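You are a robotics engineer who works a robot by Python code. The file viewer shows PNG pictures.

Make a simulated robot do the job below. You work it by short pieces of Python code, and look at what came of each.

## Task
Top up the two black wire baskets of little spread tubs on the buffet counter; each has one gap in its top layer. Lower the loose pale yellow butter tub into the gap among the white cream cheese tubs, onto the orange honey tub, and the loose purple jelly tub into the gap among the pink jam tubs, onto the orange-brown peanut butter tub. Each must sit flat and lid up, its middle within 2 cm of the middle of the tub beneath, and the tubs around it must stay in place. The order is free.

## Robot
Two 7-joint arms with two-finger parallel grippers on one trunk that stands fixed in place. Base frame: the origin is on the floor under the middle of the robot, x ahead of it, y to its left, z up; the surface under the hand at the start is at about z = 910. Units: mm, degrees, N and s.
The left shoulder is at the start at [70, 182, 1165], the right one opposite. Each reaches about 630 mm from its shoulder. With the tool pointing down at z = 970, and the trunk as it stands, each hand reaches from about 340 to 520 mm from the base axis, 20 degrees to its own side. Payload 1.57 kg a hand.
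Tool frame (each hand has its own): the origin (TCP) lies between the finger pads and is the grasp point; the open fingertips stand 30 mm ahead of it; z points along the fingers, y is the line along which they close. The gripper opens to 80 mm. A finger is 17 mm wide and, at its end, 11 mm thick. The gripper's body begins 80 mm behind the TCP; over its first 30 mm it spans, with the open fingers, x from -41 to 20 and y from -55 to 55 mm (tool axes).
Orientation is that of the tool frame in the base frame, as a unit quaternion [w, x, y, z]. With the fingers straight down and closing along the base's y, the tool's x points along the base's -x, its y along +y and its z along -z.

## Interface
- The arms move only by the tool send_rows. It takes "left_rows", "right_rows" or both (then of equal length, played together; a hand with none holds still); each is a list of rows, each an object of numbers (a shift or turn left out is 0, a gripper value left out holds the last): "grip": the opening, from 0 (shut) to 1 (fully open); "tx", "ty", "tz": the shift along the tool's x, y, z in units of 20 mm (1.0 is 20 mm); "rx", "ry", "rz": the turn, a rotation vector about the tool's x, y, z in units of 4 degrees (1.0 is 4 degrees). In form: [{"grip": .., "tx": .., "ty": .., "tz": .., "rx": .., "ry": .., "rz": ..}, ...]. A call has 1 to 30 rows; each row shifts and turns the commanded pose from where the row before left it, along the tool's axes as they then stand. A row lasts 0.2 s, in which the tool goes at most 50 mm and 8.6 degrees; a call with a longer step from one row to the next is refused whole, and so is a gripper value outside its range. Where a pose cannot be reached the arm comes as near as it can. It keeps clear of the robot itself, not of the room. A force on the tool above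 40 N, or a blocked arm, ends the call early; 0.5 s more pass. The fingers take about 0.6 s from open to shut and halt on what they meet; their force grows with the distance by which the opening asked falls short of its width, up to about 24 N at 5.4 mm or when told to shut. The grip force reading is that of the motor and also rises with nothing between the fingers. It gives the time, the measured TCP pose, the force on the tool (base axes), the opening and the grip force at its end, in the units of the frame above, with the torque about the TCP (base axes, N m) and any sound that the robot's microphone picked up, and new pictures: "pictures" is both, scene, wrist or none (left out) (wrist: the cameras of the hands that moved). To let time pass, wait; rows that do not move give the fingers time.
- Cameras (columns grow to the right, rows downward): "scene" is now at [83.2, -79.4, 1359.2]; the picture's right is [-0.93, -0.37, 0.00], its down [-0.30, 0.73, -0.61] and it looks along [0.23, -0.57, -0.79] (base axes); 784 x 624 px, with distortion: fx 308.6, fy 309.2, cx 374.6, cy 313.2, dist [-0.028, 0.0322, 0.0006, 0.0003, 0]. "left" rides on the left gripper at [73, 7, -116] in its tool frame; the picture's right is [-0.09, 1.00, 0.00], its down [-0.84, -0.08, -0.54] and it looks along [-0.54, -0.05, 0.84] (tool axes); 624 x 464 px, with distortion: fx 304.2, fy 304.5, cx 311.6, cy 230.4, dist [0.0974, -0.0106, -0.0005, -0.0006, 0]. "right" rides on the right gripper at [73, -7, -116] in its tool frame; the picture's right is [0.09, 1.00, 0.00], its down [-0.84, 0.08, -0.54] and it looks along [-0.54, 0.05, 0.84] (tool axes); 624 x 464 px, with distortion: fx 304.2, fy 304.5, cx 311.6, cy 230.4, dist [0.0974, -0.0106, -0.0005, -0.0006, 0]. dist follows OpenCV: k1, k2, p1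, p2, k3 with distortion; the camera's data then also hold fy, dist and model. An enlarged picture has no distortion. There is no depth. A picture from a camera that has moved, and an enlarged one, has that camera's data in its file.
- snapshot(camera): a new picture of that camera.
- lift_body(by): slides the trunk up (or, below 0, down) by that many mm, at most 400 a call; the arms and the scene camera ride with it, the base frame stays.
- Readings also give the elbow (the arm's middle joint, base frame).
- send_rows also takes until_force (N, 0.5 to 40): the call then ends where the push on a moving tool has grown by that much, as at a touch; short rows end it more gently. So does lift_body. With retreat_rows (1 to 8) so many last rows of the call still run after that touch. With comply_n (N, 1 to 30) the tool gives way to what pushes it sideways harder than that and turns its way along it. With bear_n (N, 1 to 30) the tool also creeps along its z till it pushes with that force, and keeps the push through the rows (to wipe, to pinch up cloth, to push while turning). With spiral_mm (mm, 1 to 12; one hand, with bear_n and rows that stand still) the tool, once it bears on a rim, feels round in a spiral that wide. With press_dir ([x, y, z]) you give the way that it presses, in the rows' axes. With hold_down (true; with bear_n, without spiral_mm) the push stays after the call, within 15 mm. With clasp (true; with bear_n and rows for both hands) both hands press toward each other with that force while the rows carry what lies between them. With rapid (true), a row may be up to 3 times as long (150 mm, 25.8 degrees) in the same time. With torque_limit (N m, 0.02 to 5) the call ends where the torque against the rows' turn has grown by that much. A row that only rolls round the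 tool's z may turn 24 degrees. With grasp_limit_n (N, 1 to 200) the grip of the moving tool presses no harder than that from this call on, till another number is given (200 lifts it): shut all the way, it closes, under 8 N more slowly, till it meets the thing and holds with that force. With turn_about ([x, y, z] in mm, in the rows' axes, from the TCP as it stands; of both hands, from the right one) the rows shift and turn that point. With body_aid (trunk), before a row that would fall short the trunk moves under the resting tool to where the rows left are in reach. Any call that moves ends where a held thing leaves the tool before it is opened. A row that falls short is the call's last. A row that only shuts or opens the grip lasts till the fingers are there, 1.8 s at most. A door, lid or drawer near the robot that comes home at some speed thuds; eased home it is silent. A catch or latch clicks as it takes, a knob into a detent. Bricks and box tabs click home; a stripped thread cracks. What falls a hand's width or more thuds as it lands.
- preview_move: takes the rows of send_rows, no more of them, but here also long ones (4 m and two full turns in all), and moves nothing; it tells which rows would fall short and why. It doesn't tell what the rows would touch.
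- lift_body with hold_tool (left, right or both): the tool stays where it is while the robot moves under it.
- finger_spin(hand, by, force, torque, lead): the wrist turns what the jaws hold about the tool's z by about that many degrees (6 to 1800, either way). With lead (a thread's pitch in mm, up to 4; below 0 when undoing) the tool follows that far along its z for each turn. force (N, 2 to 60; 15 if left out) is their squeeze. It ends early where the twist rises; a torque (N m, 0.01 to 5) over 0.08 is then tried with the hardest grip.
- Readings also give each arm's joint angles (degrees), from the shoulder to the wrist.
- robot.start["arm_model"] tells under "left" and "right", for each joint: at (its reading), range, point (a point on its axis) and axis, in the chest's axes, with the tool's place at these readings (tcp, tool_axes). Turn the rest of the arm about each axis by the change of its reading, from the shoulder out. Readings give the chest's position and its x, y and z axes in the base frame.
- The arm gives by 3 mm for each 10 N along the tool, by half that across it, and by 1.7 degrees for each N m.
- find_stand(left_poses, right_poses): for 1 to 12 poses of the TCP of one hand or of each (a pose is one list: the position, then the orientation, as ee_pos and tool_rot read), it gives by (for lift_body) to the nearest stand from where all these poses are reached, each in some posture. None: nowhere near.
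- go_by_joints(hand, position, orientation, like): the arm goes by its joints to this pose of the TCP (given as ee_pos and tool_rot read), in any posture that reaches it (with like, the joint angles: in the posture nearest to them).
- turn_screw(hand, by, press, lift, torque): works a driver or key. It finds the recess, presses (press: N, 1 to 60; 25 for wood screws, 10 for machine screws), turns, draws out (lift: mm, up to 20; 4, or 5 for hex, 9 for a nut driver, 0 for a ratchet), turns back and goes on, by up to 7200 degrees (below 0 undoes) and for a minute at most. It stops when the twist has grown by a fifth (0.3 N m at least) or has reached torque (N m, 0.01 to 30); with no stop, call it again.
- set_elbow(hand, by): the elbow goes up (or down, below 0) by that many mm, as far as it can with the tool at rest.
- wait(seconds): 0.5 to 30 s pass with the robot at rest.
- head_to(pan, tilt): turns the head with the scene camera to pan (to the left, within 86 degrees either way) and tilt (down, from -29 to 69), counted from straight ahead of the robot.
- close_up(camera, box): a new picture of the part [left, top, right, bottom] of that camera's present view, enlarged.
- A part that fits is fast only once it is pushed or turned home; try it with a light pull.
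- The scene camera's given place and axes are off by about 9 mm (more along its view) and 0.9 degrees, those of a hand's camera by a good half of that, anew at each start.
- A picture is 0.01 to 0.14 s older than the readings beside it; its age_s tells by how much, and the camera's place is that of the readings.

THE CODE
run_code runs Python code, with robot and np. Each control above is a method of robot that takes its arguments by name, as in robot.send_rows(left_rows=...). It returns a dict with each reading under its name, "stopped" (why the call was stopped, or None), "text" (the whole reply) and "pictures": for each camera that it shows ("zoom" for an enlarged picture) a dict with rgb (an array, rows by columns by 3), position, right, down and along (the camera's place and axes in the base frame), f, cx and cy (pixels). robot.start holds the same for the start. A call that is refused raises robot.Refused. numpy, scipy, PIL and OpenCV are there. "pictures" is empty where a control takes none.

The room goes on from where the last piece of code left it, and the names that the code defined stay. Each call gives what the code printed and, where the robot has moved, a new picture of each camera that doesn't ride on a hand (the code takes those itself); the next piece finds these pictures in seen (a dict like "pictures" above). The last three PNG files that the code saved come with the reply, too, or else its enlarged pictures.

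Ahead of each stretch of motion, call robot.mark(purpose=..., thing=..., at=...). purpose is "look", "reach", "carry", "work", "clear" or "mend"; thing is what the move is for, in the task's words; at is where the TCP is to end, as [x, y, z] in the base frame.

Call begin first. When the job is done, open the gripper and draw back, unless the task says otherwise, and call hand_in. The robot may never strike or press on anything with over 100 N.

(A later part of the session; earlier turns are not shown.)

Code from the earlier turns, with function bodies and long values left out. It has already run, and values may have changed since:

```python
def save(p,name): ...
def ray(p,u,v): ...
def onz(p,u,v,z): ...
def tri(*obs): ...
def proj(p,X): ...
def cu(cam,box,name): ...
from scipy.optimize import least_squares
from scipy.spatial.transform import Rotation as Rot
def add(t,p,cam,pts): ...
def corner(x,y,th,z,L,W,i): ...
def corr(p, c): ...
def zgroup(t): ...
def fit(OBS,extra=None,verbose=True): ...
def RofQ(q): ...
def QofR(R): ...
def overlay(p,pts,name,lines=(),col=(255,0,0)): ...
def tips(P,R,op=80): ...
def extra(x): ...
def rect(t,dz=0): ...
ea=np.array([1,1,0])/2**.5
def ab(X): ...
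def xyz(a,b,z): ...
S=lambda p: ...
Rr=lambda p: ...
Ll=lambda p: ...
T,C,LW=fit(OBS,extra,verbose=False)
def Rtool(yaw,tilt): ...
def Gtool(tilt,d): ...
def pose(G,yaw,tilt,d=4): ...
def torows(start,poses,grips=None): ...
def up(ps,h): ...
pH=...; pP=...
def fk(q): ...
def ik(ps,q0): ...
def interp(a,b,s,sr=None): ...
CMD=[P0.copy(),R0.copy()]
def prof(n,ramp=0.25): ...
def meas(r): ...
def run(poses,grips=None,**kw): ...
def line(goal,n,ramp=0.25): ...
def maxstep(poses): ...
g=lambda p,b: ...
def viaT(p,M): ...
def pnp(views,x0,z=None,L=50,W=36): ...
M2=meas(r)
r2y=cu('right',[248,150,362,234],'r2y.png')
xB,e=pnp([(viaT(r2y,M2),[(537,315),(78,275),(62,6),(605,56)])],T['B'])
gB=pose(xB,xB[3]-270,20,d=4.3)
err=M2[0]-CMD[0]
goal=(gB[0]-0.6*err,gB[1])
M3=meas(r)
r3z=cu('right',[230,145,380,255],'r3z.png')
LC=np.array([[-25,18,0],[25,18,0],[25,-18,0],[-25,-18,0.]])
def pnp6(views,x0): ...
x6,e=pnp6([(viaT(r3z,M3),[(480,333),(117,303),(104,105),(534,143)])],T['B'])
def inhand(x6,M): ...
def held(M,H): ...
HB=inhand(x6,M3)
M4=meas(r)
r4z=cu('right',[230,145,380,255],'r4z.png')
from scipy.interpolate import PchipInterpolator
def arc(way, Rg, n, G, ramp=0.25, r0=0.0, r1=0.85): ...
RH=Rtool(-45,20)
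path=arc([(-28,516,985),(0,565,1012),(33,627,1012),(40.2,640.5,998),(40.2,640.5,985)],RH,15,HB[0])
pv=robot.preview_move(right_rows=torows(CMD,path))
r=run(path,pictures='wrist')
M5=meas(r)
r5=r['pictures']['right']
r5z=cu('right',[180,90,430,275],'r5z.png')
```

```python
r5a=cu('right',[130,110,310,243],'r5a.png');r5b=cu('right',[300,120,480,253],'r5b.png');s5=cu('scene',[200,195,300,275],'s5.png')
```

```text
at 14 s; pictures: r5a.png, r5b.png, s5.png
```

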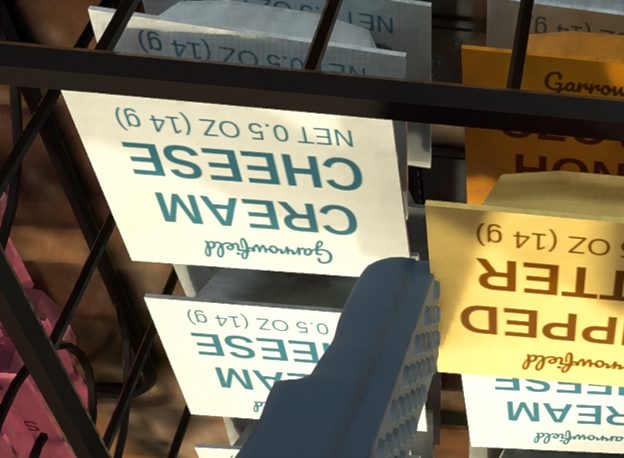

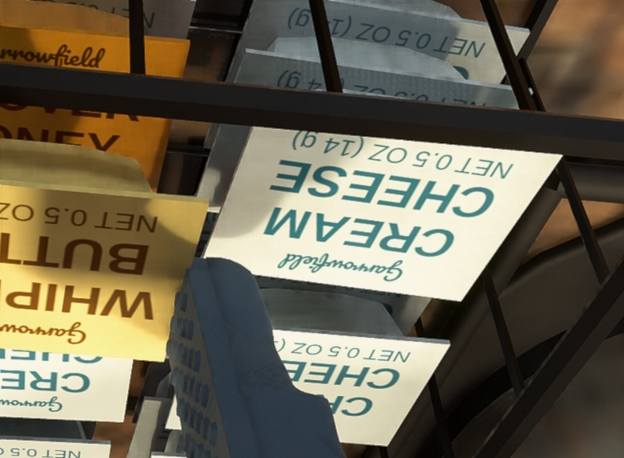

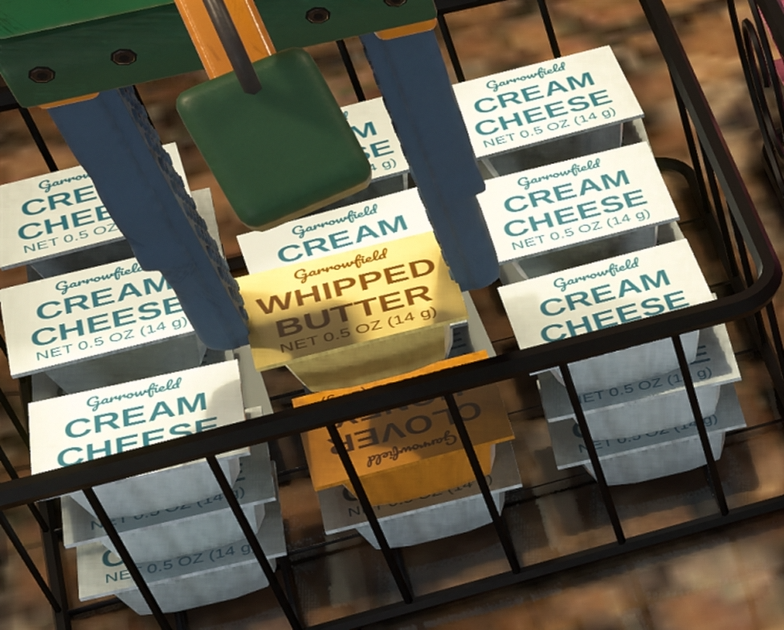

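```python
def local(obs,M,c,sr=0.2):
    def f(x):
        R=Rot.from_rotvec(np.radians(x[3:])).as_matrix();r=[]
        for p,t,i,q in obs:
            X=rect(t)[i];r+=list(proj(viaT(p,M),c+R@(X-c)+x[:3])-q)
        return np.r_[np.array(r)/1.5,x[3:]/sr]
    s=least_squares(f,np.zeros(6),loss='soft_l1');print('res',(s.fun[:-3]*1.5).reshape(-1,2).T);return s.x
obs=[(r5a,'cRN',1,(132,260)),(r5a,'cRM',2,(144,297)),(r5a,'cRM',1,(192,414)),(r5a,'cMM',1,(471,448)),(r5a,'H',2,(462,48)),
(r5b,'cLN',0,(461,302)),(r5b,'cLM',3,(450,344)),(r5b,'cLM',0,(388,446)),(r5b,'cMM',0,(123,423)),(r5b,'H',3,(190,44)),
(r5z,'cMF',0,(363,451)),(r5z,'cMF',1,(223,443)),(r5z,'cMF',2,(215,386)),(r5z,'cMF',3,(374,394))]
dH=local(obs,M5,T['H'][:3]+[0,0,16]);print('world offset',ab(dH),dH[3:])
x6,e=pnp6([(viaT(r5z,M5),[(414,333),(196,315),(186,196),(446,220)])],[*(M5[0]+M5[1]@HB[0]),225]);print('held',ab(x6),x6[3:],e,ab(M5[0]+M5[1]@HB[0]))
print('held by scene',[ab(onz(S(s5),u,v,x6[2]-dH[2])) for u,v in[(255,370),(467,319)]])
print('corner',ab(M5[0]+M5[1]@[8.5,0,30]))
for t in('H','cLN','cRN','cMM'): print(t,ab(T[t][:3]+dH[:3]))
zt=T['cLN'][2]+dH[2]
print('edges',[ab(onz(viaT(r5a,M5),u,v,zt)) for u,v in[(393,125),(409,252)]],[ab(onz(viaT(r5b,M5),u,v,zt)) for u,v in[(251,130),(204,255)]])
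```

```text
res [[ 0.5 -0.3 -1.6  1.2 -0.2 -2.1  0.3 -0.   0.   0.   2.2  0.2  0.3  0.3]
 [ 3.5 -0.4 -0.6 -1.  -0.3  2.4  0.2 -0.2  0.1 -0.8 -0.1  0.7 -0.3 -0.2]]
world offset [-0.2  2.2  2.6] [-0. -0. -0.]
held [ 40.5 639.5 986.2] [224.9   0.3  -0.5] 0.17 [ 40.3 639.7 986. ]
held by scene [array([ 65.6, 619.7, 983.7]), array([ 15.9, 618.8, 983.7])]
corner [ 40.6 634.2 983.8]
H [ 40.2 641.9 946. ]
cLN [ 99.3 643.6 962.3]
cRN [-18.3 645.  962.3]
cMM [ 40.4 693.3 962.3]
edges [array([  6.6, 627.4, 962.3]), array([  7. , 654.6, 962.3])] [array([ 74.8, 627.4, 962.3]), array([ 73.1, 656.1, 962.3])]
at 14 s; pictures: none, as the robot has not moved
```

```python
goal=(CMD[0]+xyz(0,2.5,-20.5),CMD[1].copy())
robot.mark(purpose='carry',thing='pale yellow butter tub',at=[float(v) for v in goal[0]])
r=run(line(goal,6,0.4),pictures='wrist');M6=meas(r)
print('corner',ab(M6[0]+M6[1]@[8.5,0,30]),'lid',ab(M6[0]+M6[1]@HB[0]))
r6z=cu('right',[180,110,430,295],'r6z.png');s6=cu('scene',[200,195,300,275],'s6.png')
overlay(viaT(r6z,M6),[],'o1.png',held(M6,HB)+[[X+dH[:3] for X in rect(t)] for t in T if t[0] in 'cH'],col=(0,0,255))
```

```text
stopped None | pos [ 477.3 -421.1  995.9] err(a,b,z) [-0.7  0.   2.5] rot err [-0.  -0.   0.2]
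F [-0.6, 0.2, -0.7] open 47.4 gf 5.6 q [-63.5, 135.7, 36.5, 50.3, 113.1, -62.5, 42.8] elbow [224.7, -322.4, 1220.9] t 15.6
corner [ 39.8 637.6 964.8] lid [ 39.6 643.  967. ]
at 16 s; pictures: scene, r6z.png, s6.png, o1.png
```

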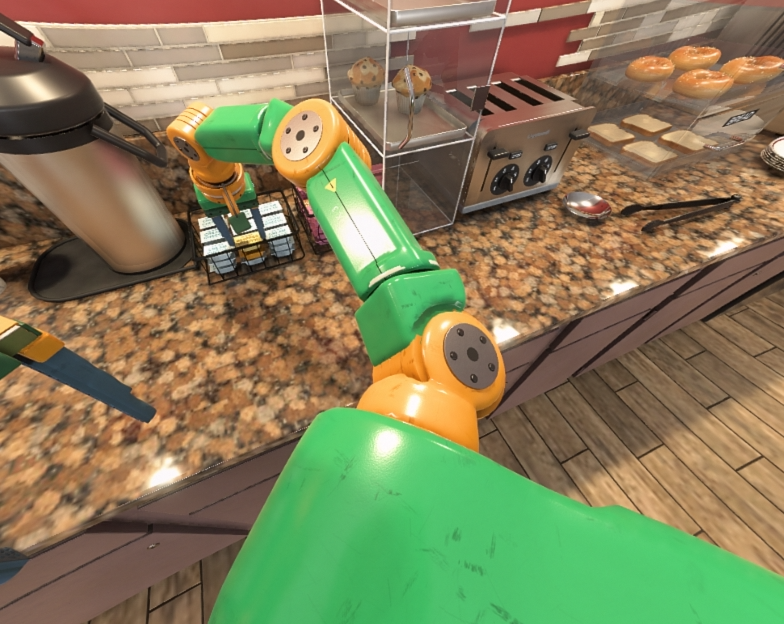

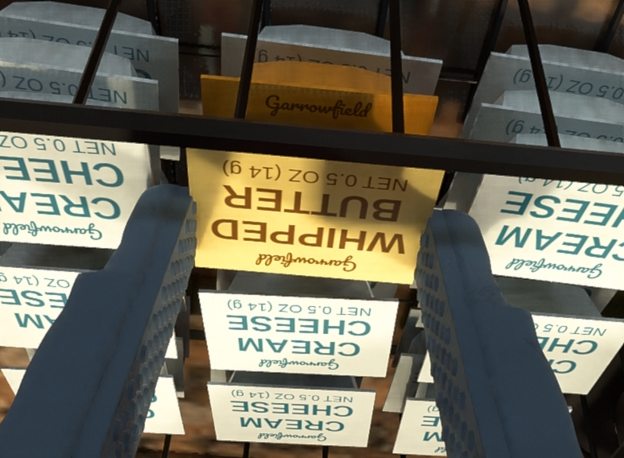

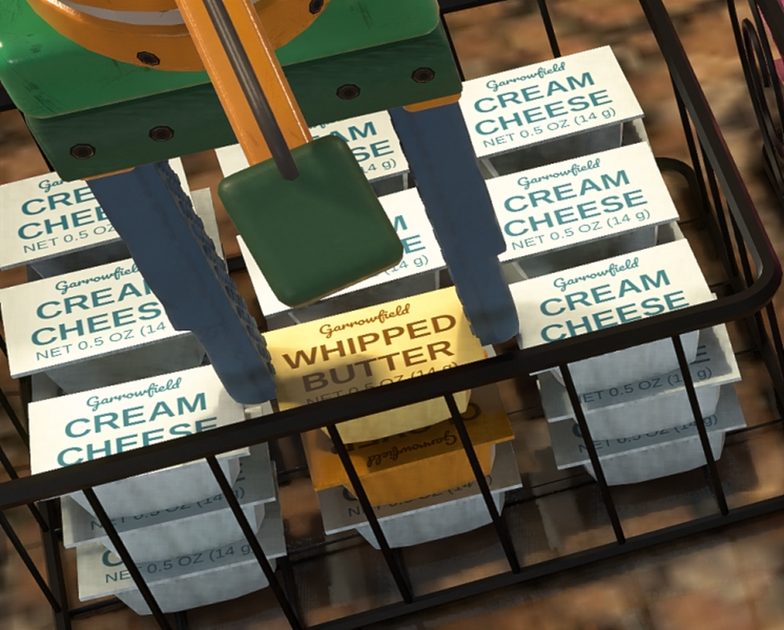

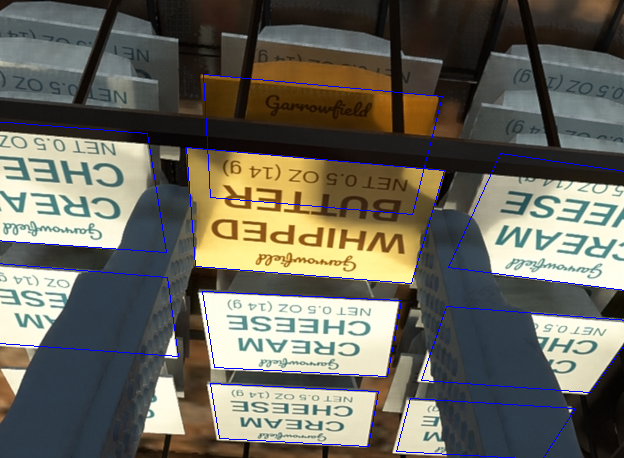

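```python
goal=(CMD[0]+xyz(0,-0.5,-2.2),CMD[1].copy())
robot.mark(purpose='clear',thing='pale yellow butter tub',at=[float(v) for v in goal[0]])
r=run([goal,goal,goal,goal],[None,None,None,56/80],pictures='wrist');M7=meas(r)
print('corner',ab(M7[0]+M7[1]@[8.5,0,30]));print([l for l in r['text'].split('\n') if 'sound' in l or 'hear' in l])
r7z=cu('right',[180,110,430,295],'r7z.png');s7=cu('scene',[200,195,300,275],'s7.png')
overlay(S(s7),[],'o1.png',[rect(t) for t in T if t[0] in 'cH']+[rect('H',16)],col=(0,0,255))
```

```text
stopped None | pos [ 476.3 -419.   994.3] err(a,b,z) [ 0.1 -1.7  3.1] rot err [-0.1 -0.2  0.2]
F [0.3, 0.1, 3.8] open 56.2 gf 0.0 q [-63.6, 135.6, 36.4, 50.7, 112.9, -62.0, 43.2] elbow [225.4, -324.4, 1218.7] t 16.6
corner [ 40.6 635.4 963.2]
[]
at 17 s; pictures: scene, r7z.png, s7.png, o1.png
```

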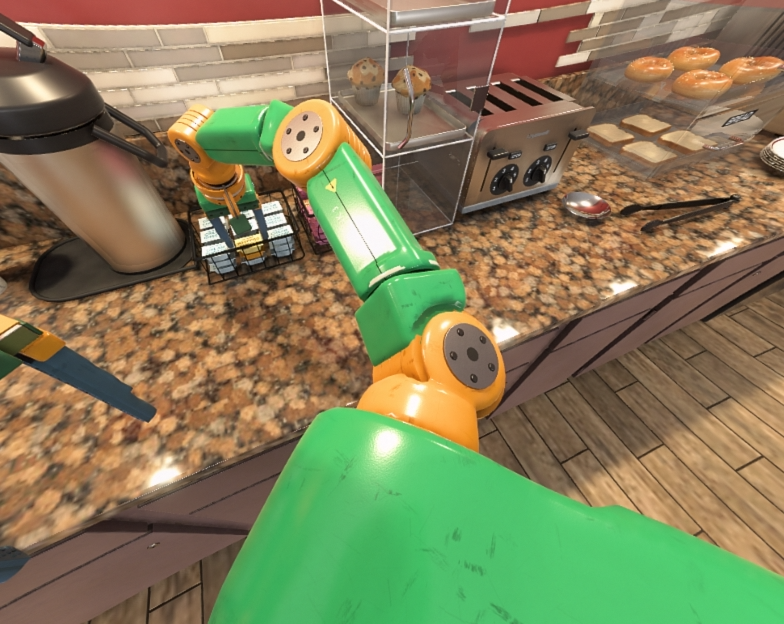

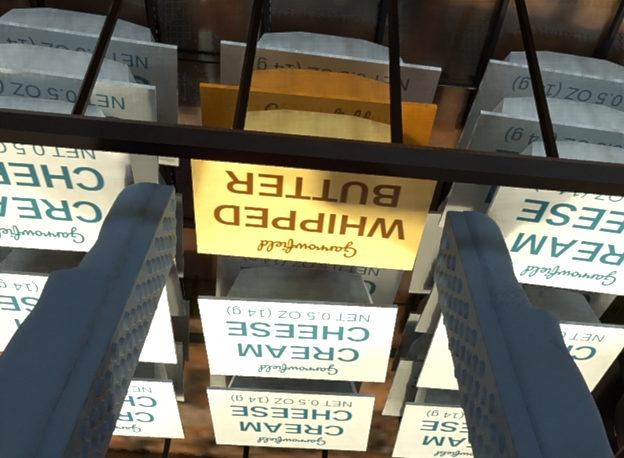

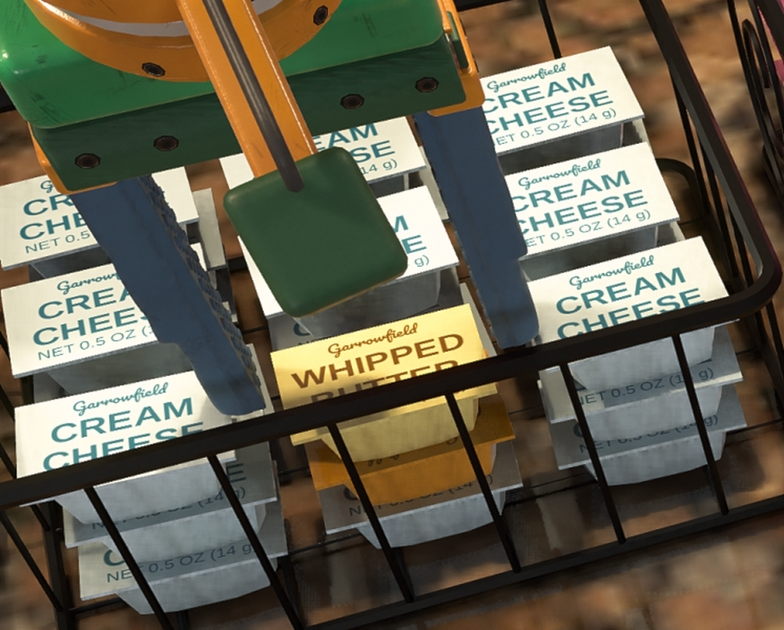

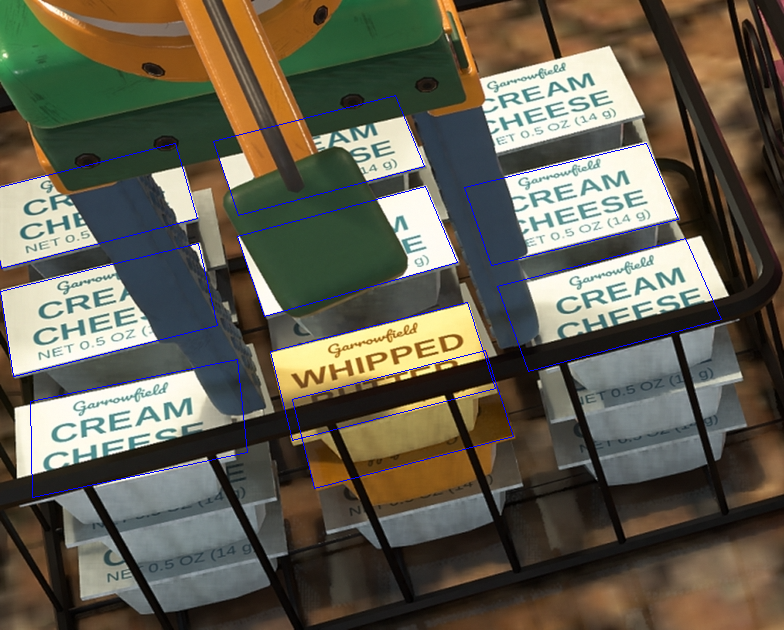

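```python
T['J']=np.array([225.6,-454.6,925.0,148.6])
gJ=pose(T['J'],-121.4,30);GJ=Gtool(30,4)
robot.mark(purpose='clear',thing='pale yellow butter tub',at=[float(v) for v in CMD[0]+[0,0,36]])
r=run(line(up(CMD,36),4,0.3))
aj=ab(T['J'])
path=arc([(15,595,1008),(-70,532,990),(aj[0]+12,aj[1]+6,956),(aj[0],aj[1],aj[2]+14)],gJ[1],15,GJ,r0=0.02,r1=0.97,ramp=0.2)
print(maxstep(path))
pv=robot.preview_move(right_rows=torows(CMD,path));print(pv['text'])
assert 'every row' in pv['text'] and maxstep(path)[1]<8.55
robot.mark(purpose='reach',thing='purple jelly tub',at=[float(v) for v in gJ[0]])
r=run(path,[None,None,0.76,0.825]+[None]*11,pictures='wrist');M8=meas(r)
r8z=cu('right',[220,130,390,255],'r8z.png')
overlay(viaT(r8z,M8),[],'o1.png',[rect('J')]+tips(*M8,r['right_opening']),col=(0,0,255))
r8y=cu('right',[245,140,365,228],'r8y.png')
s8=cu('scene',[190,185,310,281],'s8.png')
overlay(S(s8),[],'s8.png',[rect(t) for t in T if t[0] in 'c']+[rect('H',16)],col=(0,0,255))
```

```text
stopped None | pos [ 476.4 -420.3 1028.7] err(a,b,z) [-0.7 -0.7  1.5] rot err [-0.1 -0.   0. ]
F [-1.4, -0.2, -0.6] open 56.3 gf 0.0 q [-59.6, 136.8, 37.3, 47.4, 113.9, -68.2, 40.2] elbow [228.0, -321.2, 1234.5] t 17.8
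(np.float64(23.356702391999214), np.float64(8.424221146593128))
every row is in reach
stopped None | pos [ 230.7 -447.5  964.8] err(a,b,z) [-0.9  0.9 -0.3] rot err [-0.  -0.1 -0.2]
F [0.3, 0.9, 0.3] open 66.2 gf 0.1 q [-9.8, 113.4, -13.4, 111.2, 85.2, -84.1, 144.0] elbow [105.4, -385.2, 1241.3] t 21.9
at 22 s; pictures: scene, o1.png, r8y.png, s8.png
```

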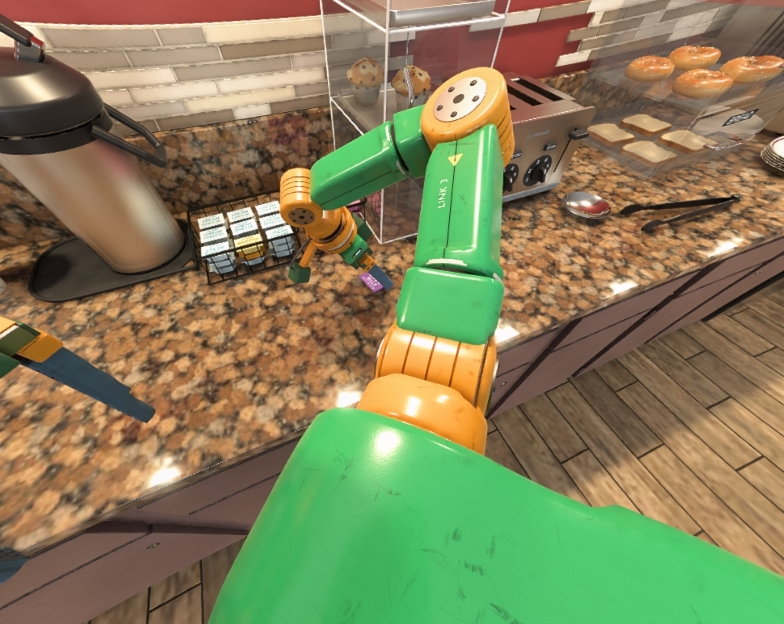

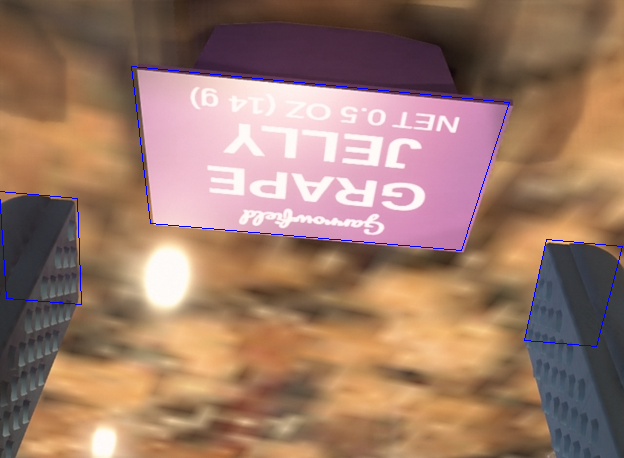

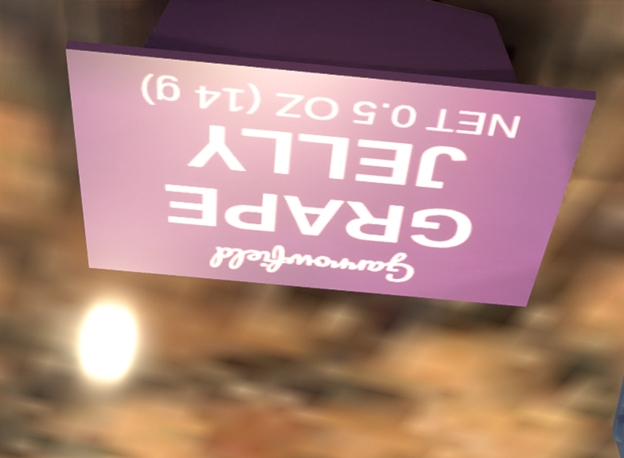

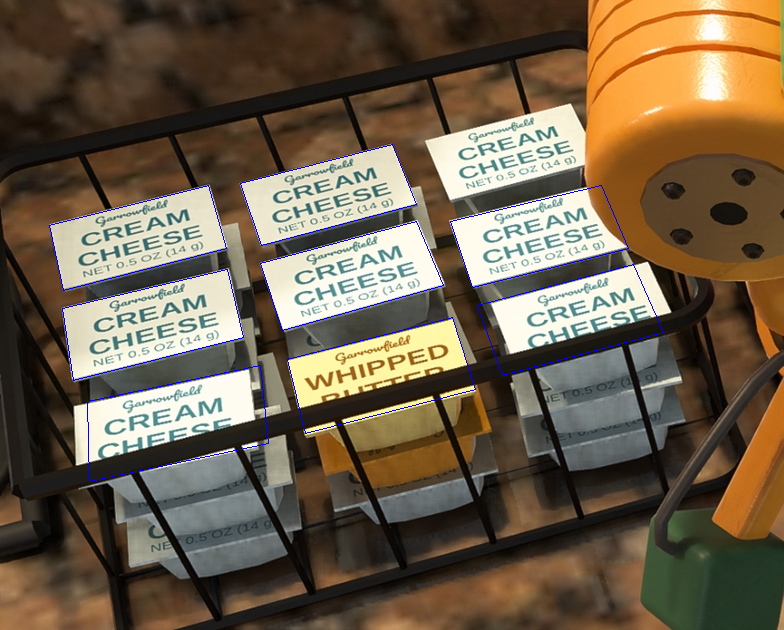

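```python
xJ,e=pnp([(viaT(r8y,M8),[(528,306),(89,267),(66,50),(595,100)])],T['J']);print(xJ,e)
T['J']=xJ
gJ=pose(xJ,xJ[3]-270,30,d=3.9)
err=M8[0]-CMD[0]
o=np.array([np.cos(np.radians(-121.4)),np.sin(np.radians(-121.4)),0])
goal=(gJ[0]-0.6*err-0.7*o,gJ[1])
robot.mark(purpose='reach',thing='purple jelly tub',at=[float(v) for v in gJ[0]])
r=run(line(goal,4,0.4)+[goal],[None]*4+[0.0],grasp_limit_n=7,pictures='wrist');M9=meas(r)
r9z=cu('right',[230,145,380,255],'r9z.png')
overlay(viaT(r9z,M9),[],'o1.png',[rect('J')]+tips(*M9,r['right_opening']),col=(0,0,255))
s9z=cu('scene',[335,245,415,309],'s9z.png')
print('corner z',(M9[0]+M9[1]@[8.3,0,30])[2])
```

```text
[ 225.4 -456.   924.4  148.6] 0.67
stopped None | pos [ 231.5 -446.2  952.7] err(a,b,z) [0.5 0.4 1.9] rot err [-0.2 -0.   0. ]
F [1.2, -0.1, -0.5] open 47.4 gf 5.6 q [-13.5, 112.6, -12.2, 111.2, 83.9, -82.1, 145.9] elbow [109.2, -384.5, 1237.2] t 24.7
corner z 922.5706010391096
at 25 s; pictures: scene, r9z.png, o1.png, s9z.png
```

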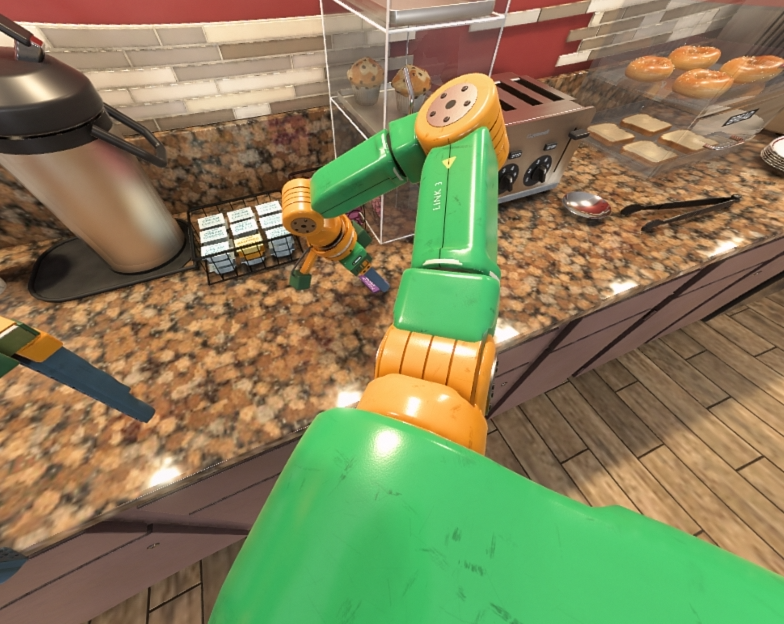

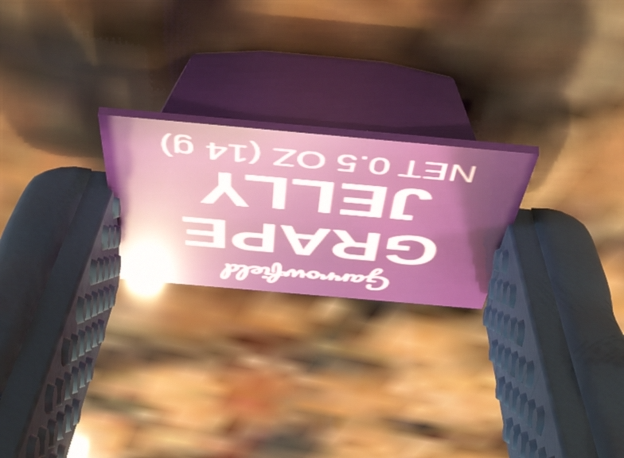

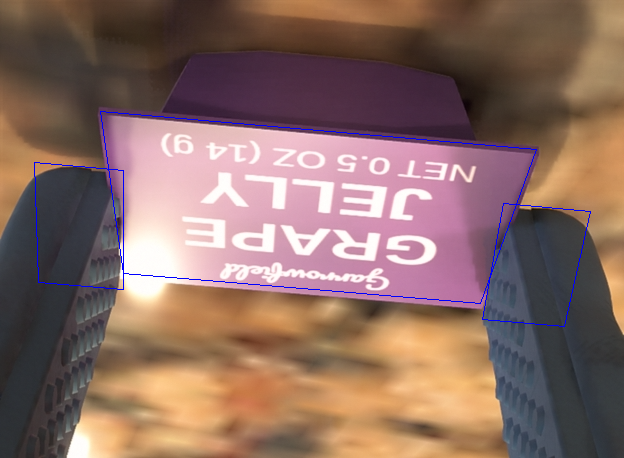

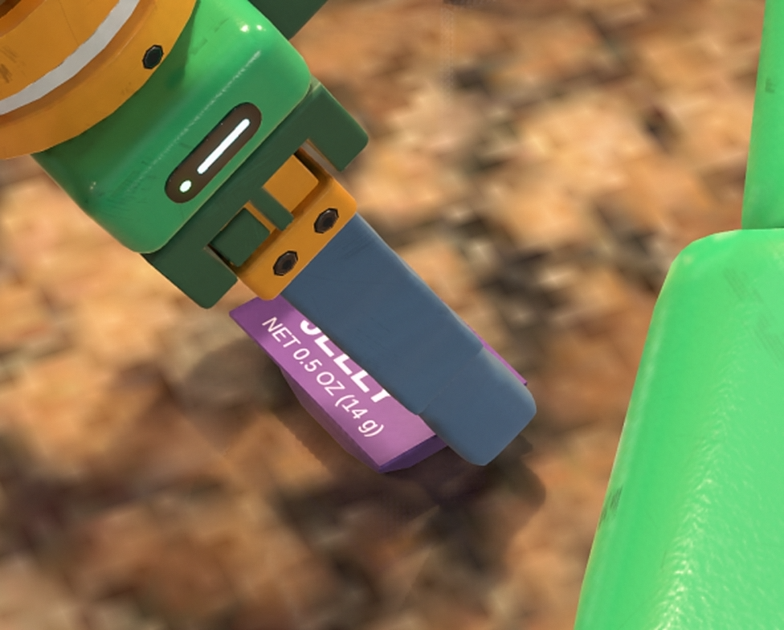

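```python
x6,e=pnp6([(viaT(r9z,M9),[(482,309),None,(98,114),(539,155)])],T['J']);print(x6,e)
x4,e=pnp([(viaT(r9z,M9),[(482,309),None,(98,114),(539,155)])],T['J']);print(x4,e)
HJ=inhand(np.r_[x4,0,0],M9);print(HJ[0])
robot.mark(purpose='carry',thing='purple jelly tub',at=[float(v) for v in pP[0]])
r=run(line(up(CMD,20),4,0.4),pictures='wrist');M10=meas(r)
r10z=cu('right',[230,145,380,255],'r10z.png')
overlay(viaT(r10z,M10),[],'o1.png',held(M10,HJ),col=(0,255,0))
```

```text
[ 225.8 -455.4  925.6  148.5    0.3    0.1] 0.0
[ 225.9 -455.2  925.7  148.3] 0.5
[ 4.3 -0.2 28.7]
stopped None | pos [ 230.5 -445.3  973.1] err(a,b,z) [ 0.4 -1.   2.3] rot err [-0.2  0.2 -0.1]
F [-0.2, 0.1, 0.2] open 47.4 gf 5.3 q [-8.8, 114.9, -13.6, 111.4, 86.9, -83.9, 143.5] elbow [106.0, -381.1, 1246.2] t 25.8
at 26 s; pictures: scene, r10z.png, o1.png
```

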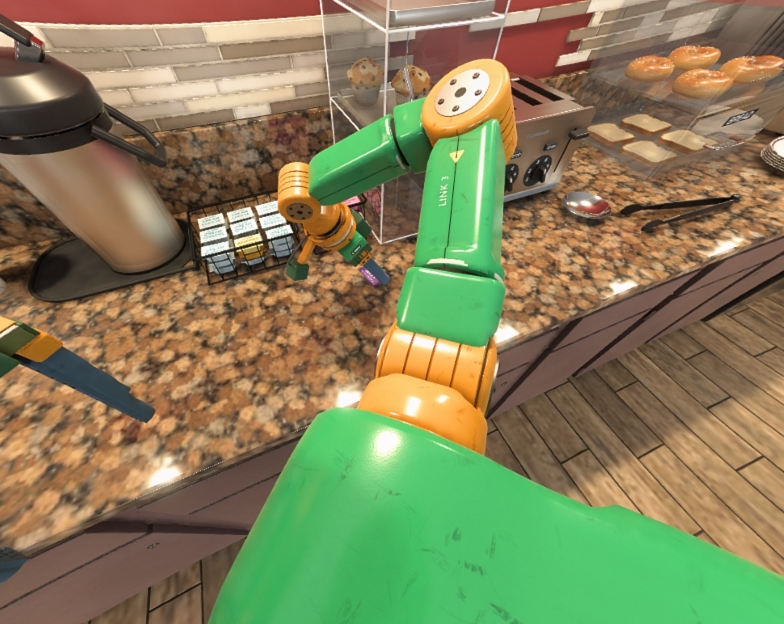

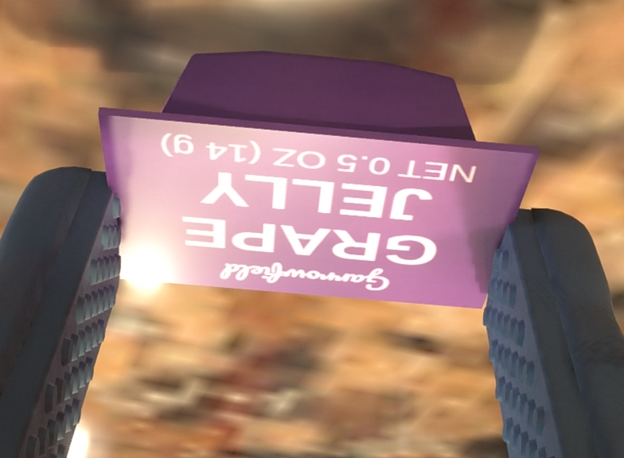

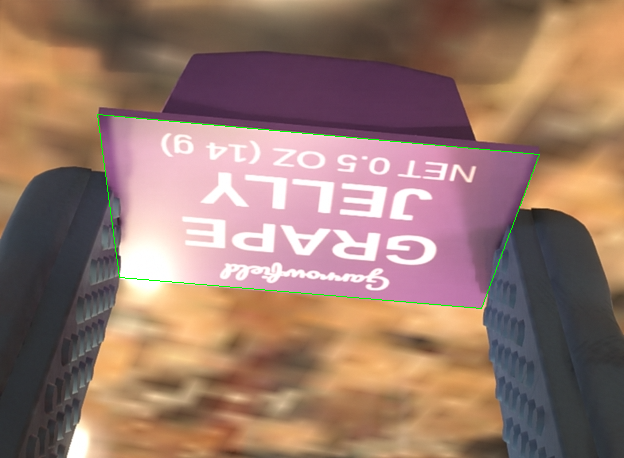

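```python
RP=Rtool(-43.8,30)
path=arc([(-156,495,995),(-143,545,1038),(-130,610,1046),(-122,672,1040),(-120.5,692.5,1022)],RP,18,HJ[0],r1=0.9)
print(maxstep(path))
pv=robot.preview_move(right_rows=torows(CMD,path));print(pv['text'])
assert 'every row' in pv['text'] and maxstep(path)[1]<8.55
r=run(path,pictures='wrist');M11=meas(r);r11=r['pictures']['right']
r11z=cu('right',[160,70,460,292],'r11z.png')
overlay(viaT(r11z,M11),[],'o1.png',held(M11,HJ)+[[X+dH[:3] for X in rect(t)] for t in T if t[0] in 'jP'],col=(0,0,255))
s11=cu('scene',[275,150,375,230],'s11.png')
```

```text
(np.float64(21.386108064118126), np.float64(7.934474554299405))
every row is in reach
stopped None | pos [ 395.8 -566.4 1050.2] err(a,b,z) [-0.1 -1.5  1.2] rot err [-0.1  0.  -0. ]
F [-0.8, 0.4, -0.1] open 47.4 gf 5.5 q [-39.5, 116.0, 20.1, 48.0, 111.0, -58.6, 16.9] elbow [154.2, -374.2, 1233.1] t 30.3
at 30 s; pictures: scene, r11z.png, o1.png, s11.png
```

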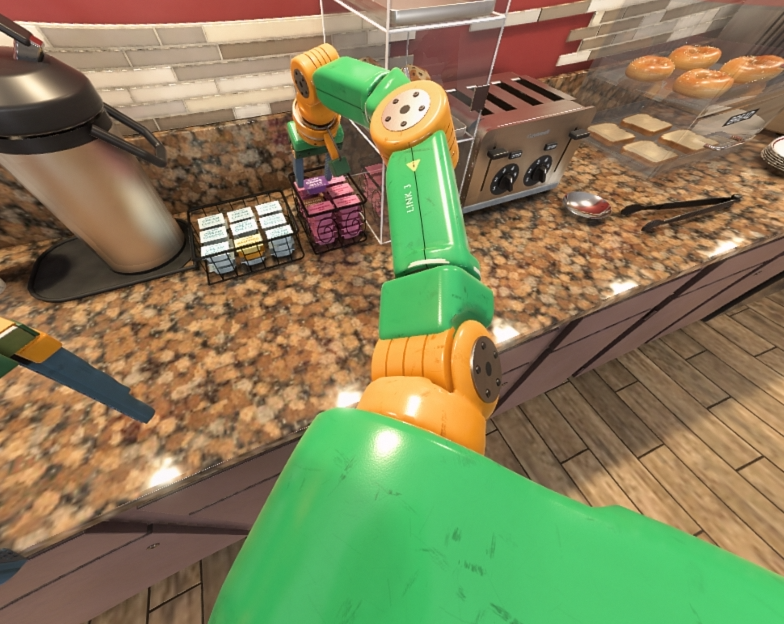

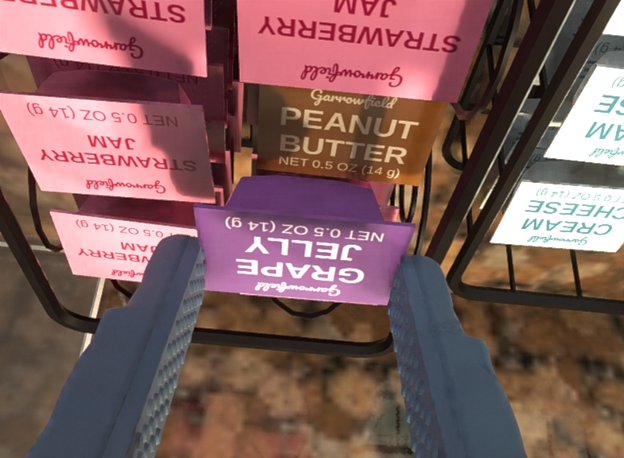

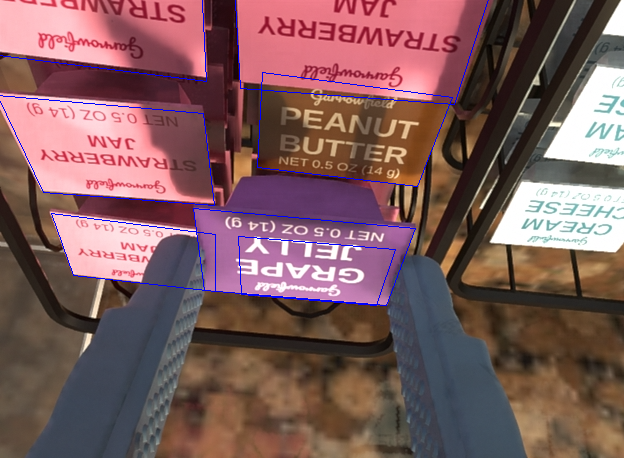

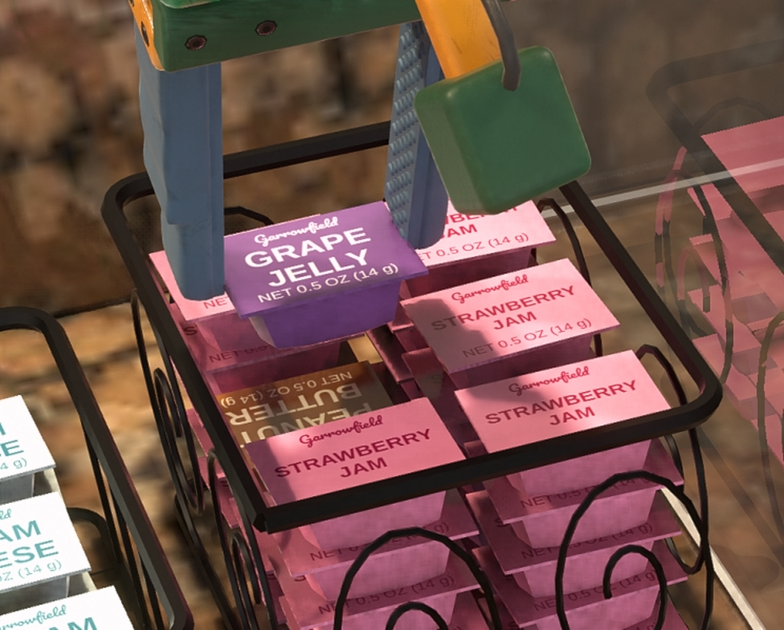

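```python
r11a=cu('right',[150,75,310,193],'r11a.png');r11b=cu('right',[300,100,490,240],'r11b.png');r11c=cu('right',[320,175,430,256],'r11c.png')
```

```text
at 30 s; pictures: r11a.png, r11b.png, r11c.png
```

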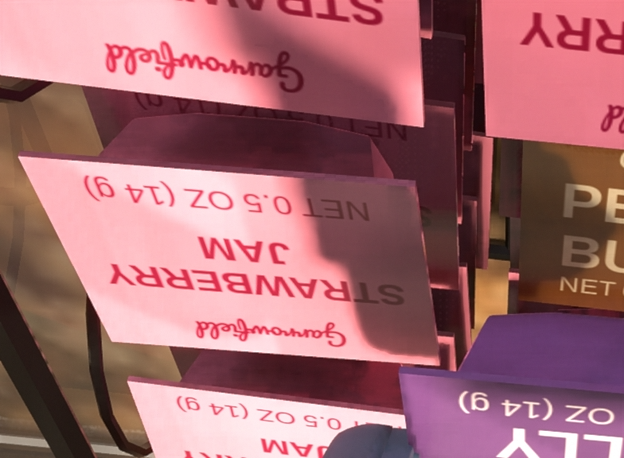

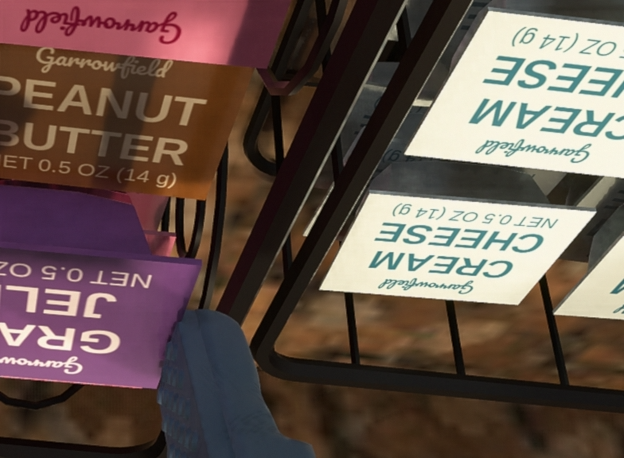

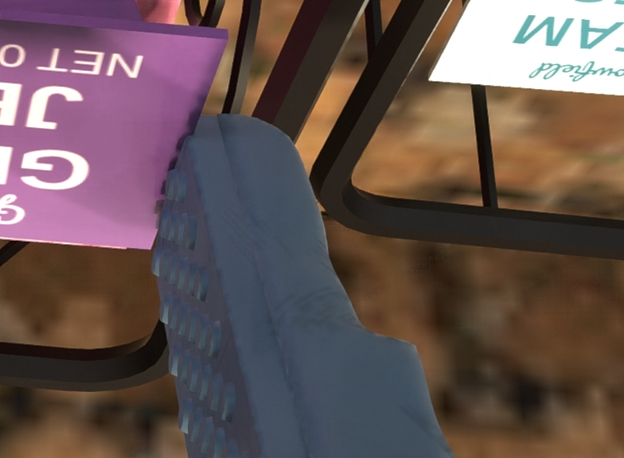

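```python
obs=[(r11a,'jRM',0,(440,366)),(r11a,'jRM',1,(113,341)),(r11a,'jRM',2,(18,155)),(r11a,'jRM',3,(416,187)),(r11a,'jRN',0,(423,127)),(r11a,'jLN',1,(485,136)),(r11a,'jRF',2,(127,380)),
(r11b,'jLN',0,(269,69)),(r11b,'P',0,(206,200))]
dP=local(obs,M11,T['P'][:3]+[0,0,16]);print('world offset',ab(dP),dP[3:])
print('held',ab(M11[0]+M11[1]@HJ[0]),[ab(X) for X in held(M11,HJ)[0][:4]]);print('corner',ab(M11[0]+M11[1]@[8.5,0,30]))
for t in('P','jRM','jLN','jLF'): print(t,ab(T[t][:3]+dP[:3]))
zt=T['jRM'][2]+dP[2]
print('jRM edge',[ab(onz(viaT(r11a,M11),u,v,zt)) for u,v in[(416,187),(440,366)]])
# rim as a horizontal cylinder fitted to its silhouettes in both cameras
def sh(p):
    q=S(p);q['position']=q['position']+dP[:3];return q
sil=[(viaT(r11b,M11),357,0,-1),(viaT(r11b,M11),402,0,1),(viaT(r11c,M11),305,0,-1),(viaT(r11c,M11),364,0,1),(viaT(r11c,M11),252,115,-1),(viaT(r11c,M11),296,140,1),
     (sh(s11),252,516,1),(sh(s11),268,505,-1),(sh(s11),102,220,1),(sh(s11),118,211,-1)]
def f(x):
    A=xyz(x[0],690,x[1]);dv=xyz(x[2],1,0);dv/=np.linalg.norm(dv);out=[]
    for p,u,v,sg_ in sil:
        o,d=ray(p,u,v);n=np.cross(d,dv);n/=np.linalg.norm(n);n*=np.sign(n@ea);out.append((o-A)@n-sg_*x[3])
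    return out
s=least_squares(f,[-81,1008,0,2.5]);print('rim a,z,slope,r',np.round(s.x,3).tolist(),s.fun)
def onx(p,u,v,xt,M):
    o,d=ray(viaT(p,M),u,v);o=M[1].T@(o-M[0]);d=M[1].T@d;return o+d*(xt-o[0])/d[0]
for xt in(8.5,4,0,-6): print(xt,[onx(r11c,u,v,xt,M11) for u,v in[(198,116),(294,143),(315,195),(328,250),(361,324),(414,345)]])
# finger outer face from the scene camera
print([ab(M11[0]+M11[1]@[x,35.5,z]) for x,z in[(8.5,30),(-8.5,30),(8.5,12),(-8.5,20)]])
overlay(sh(s11),[],'o1.png',held(M11,HJ)+[[M11[0]+M11[1]@[x,y,z] for x,z in[(8.5,30),(-8.5,30),(-8.5,10),(8.5,10),(8.5,30)]] for y in(35.5,-35.5)],col=(0,255,0))
```

```text
res [[-1.3 -2.1  1.6  0.6 -1.5  3.2 -0.4 -0.8  1.8]
 [ 0.4 -0.9 -1.   0.6  0.4  3.6  1.1 -3.2 -2.4]]
world offset [-0.   0.   3.6] [ 0.1 -0.1  0. ]
held [-120.6  690.9 1023.2] [array([ -95.3,  708.6, 1023.2]), array([-145.3,  709.3, 1023.3]), array([-145.8,  673.3, 1023.3]), array([ -95.8,  672.6, 1023.2])]
corner [-120.4  688.  1020. ]
P [-109.7  689.9  979.3]
jRM [-171.5  690.6  995.2]
jLN [-114.1  643.4  995.2]
jLF [-113.9  739.3  995.2]
jRM edge [array([-147.3,  671.4,  995.2]), array([-145.7,  707.4,  995.2])]
rim a,z,slope,r [-81.518, 1005.957, 0.006, 2.523] [ 0.2  0.1 -0.1 -0.  -0.3  0.1 -0.2  0.1  0.1  0. ]
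8.5 [array([ 8.5, 25.3, 28.7]), array([ 8.5, 33.6, 24.8]), array([ 8.5, 33.8, 15.2]), array([ 8.5, 33.3,  5.9]), array([ 8.5, 33.9, -4.9]), array([ 8.5, 37.5, -7.3])]
4 [array([ 4. , 27.1, 38.1]), array([ 4., 36., 34.]), array([ 4. , 36.2, 23.7]), array([ 4. , 35.7, 13.8]), array([ 4. , 36.3,  2.3]), array([ 4. , 40.1, -0.2])]
0 [array([ 0. , 28.7, 46.5]), array([ 0. , 38.1, 42.1]), array([ 0. , 38.4, 31.3]), array([ 0. , 37.8, 20.9]), array([ 0. , 38.5,  8.7]), array([ 0. , 42.5,  6.1])]
-6 [array([-6. , 31.2, 59. ]), array([-6. , 41.2, 54.4]), array([-6. , 41.6, 42.7]), array([-6. , 40.9, 31.4]), array([-6. , 41.7, 18.3]), array([-6. , 46. , 15.5])]
[array([ -85. ,  687.2, 1020. ]), array([ -84.6,  702. , 1028.5]), array([ -85.2,  678.2, 1035.6]), array([ -84.8,  697. , 1037.1])]
at 30 s; pictures: o1.png
```

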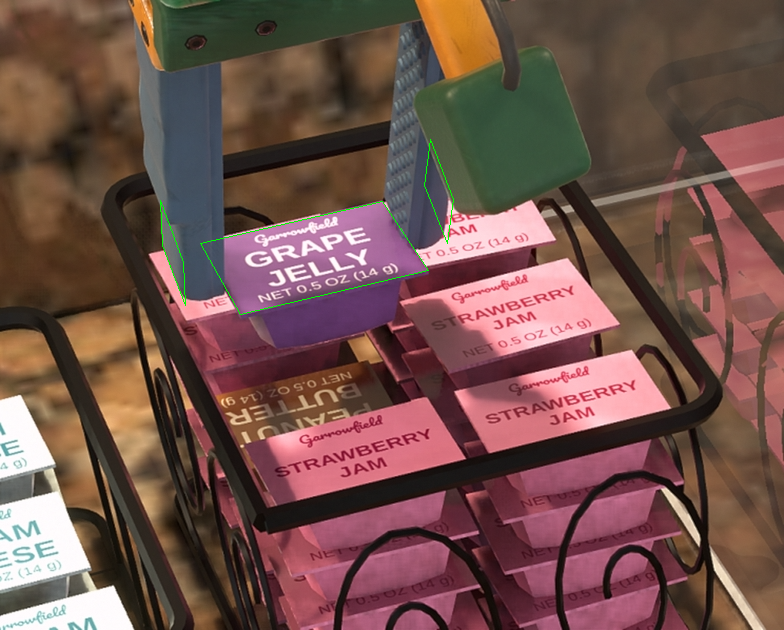

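```python
RP2=Rtool(-42.8,30)
Gc=CMD[0]+CMD[1]@HJ[0]
goal=(Gc+xyz(0,-1.5,-22.3)-RP2@HJ[0],RP2)
robot.mark(purpose='carry',thing='purple jelly tub',at=[float(v) for v in goal[0]])
r=run(line(goal,7,0.35),until_force=3.5,pictures='wrist');M12=meas(r)
print('corner',ab(M12[0]+M12[1]@[8.5,0,30]),'lid',ab(M12[0]+M12[1]@HJ[0]))
r12a=cu('right',[140,110,310,235],'r12a.png');r12b=cu('right',[290,120,460,245],'r12b.png');s12=cu('scene',[275,160,375,240],'s12.png')
```

```text
stopped None | pos [ 395.8 -565.  1028. ] err(a,b,z) [ 1.1 -1.   1.3] rot err [-0.3 -0.   0.1]
F [-0.8, 0.3, 0.2] open 47.4 gf 5.6 q [-40.1, 113.4, 19.3, 51.7, 109.5, -54.8, 18.2] elbow [146.6, -379.4, 1223.6] t 32.0
corner [-119.2  687.   997.8] lid [-119.3  690.  1001. ]
at 32 s; pictures: scene, r12a.png, r12b.png, s12.png
```

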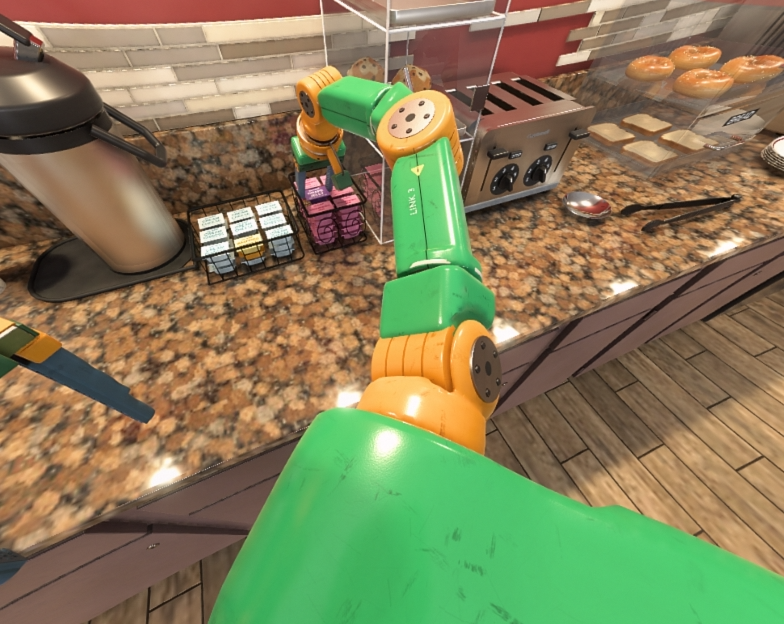

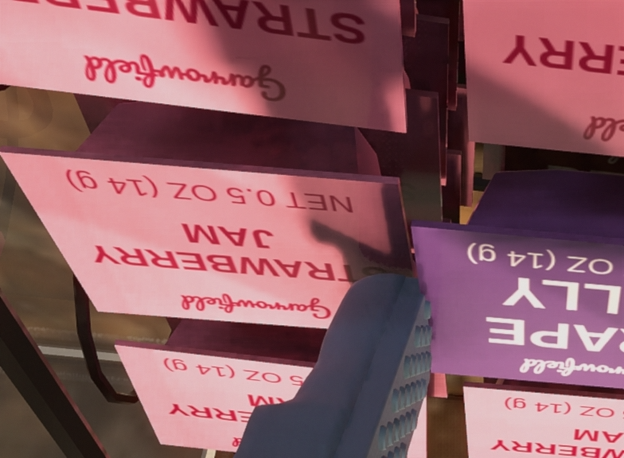

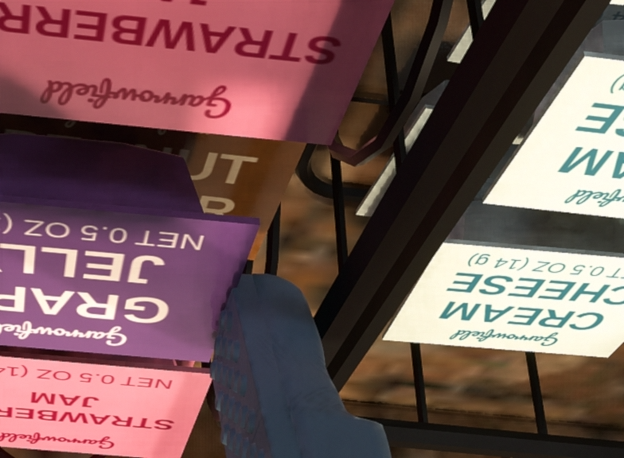

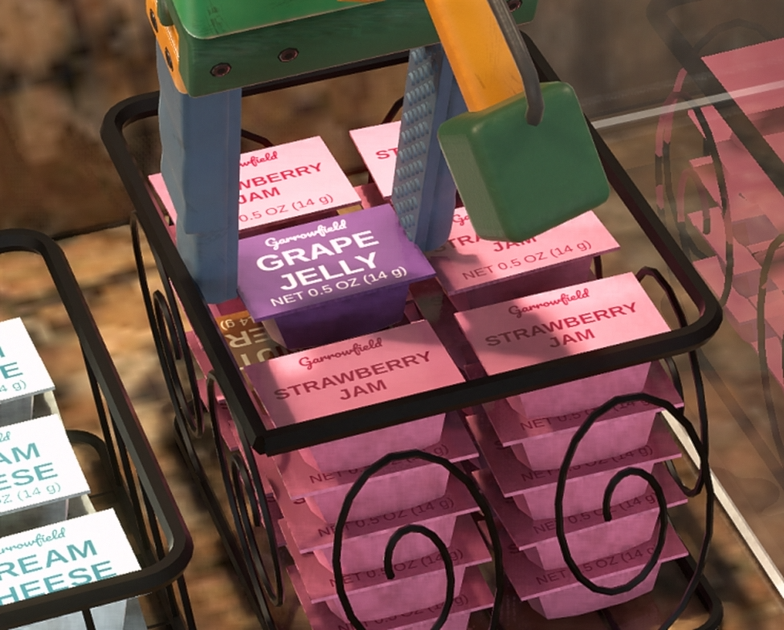

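```python
obs=[(r12a,'jRM',1,(98,312)),(r12a,'jRM',3,(399,183)),(r12a,'jRN',0,(407,132)),(r12a,'jLN',1,(468,142)),(r12a,'jRF',2,(114,345)),(r12a,'jRF',1,(164,445)),(r12a,'jLF',2,(463,387)),
(r12b,'jLN',0,(331,145)),(r12b,'jLF',3,(212,374))]
dP2=local(obs,M12,T['P'][:3]+[0,0,16]);print('world offset',ab(dP2),dP2[3:])
print('held',[ab(X) for X in held(M12,HJ)[0][:4]])
print('jRM',[ab(X+dP2[:3]) for X in rect('jRM')[:4]])
print('P',ab(T['P'][:3]+dP2[:3]))
```

```text
res [[-0.4  0.2 -3.3  2.2  0.  -4.8  2.7 -0.9  3. ]
 [-1.8  1.7  1.   2.6 -0.  -0.6 -1.3 -2.7  0.1]]
world offset [0.  1.2 2.9] [-0.1 -0.2  0. ]
held [array([ -93.7,  707.2, 1001.1]), array([-143.7,  708.7, 1001. ]), array([-144.8,  672.8, 1001. ]), array([ -94.9,  671.2, 1001.1])]
jRM [array([-145.8,  708.9,  994.5]), array([-195.6,  710.8,  994.5]), array([-197. ,  674.7,  994.5]), array([-147.2,  672.8,  994.5])]
P [-109.6  691.1  978.6]
at 32 s; pictures: none, as the robot has not moved
```

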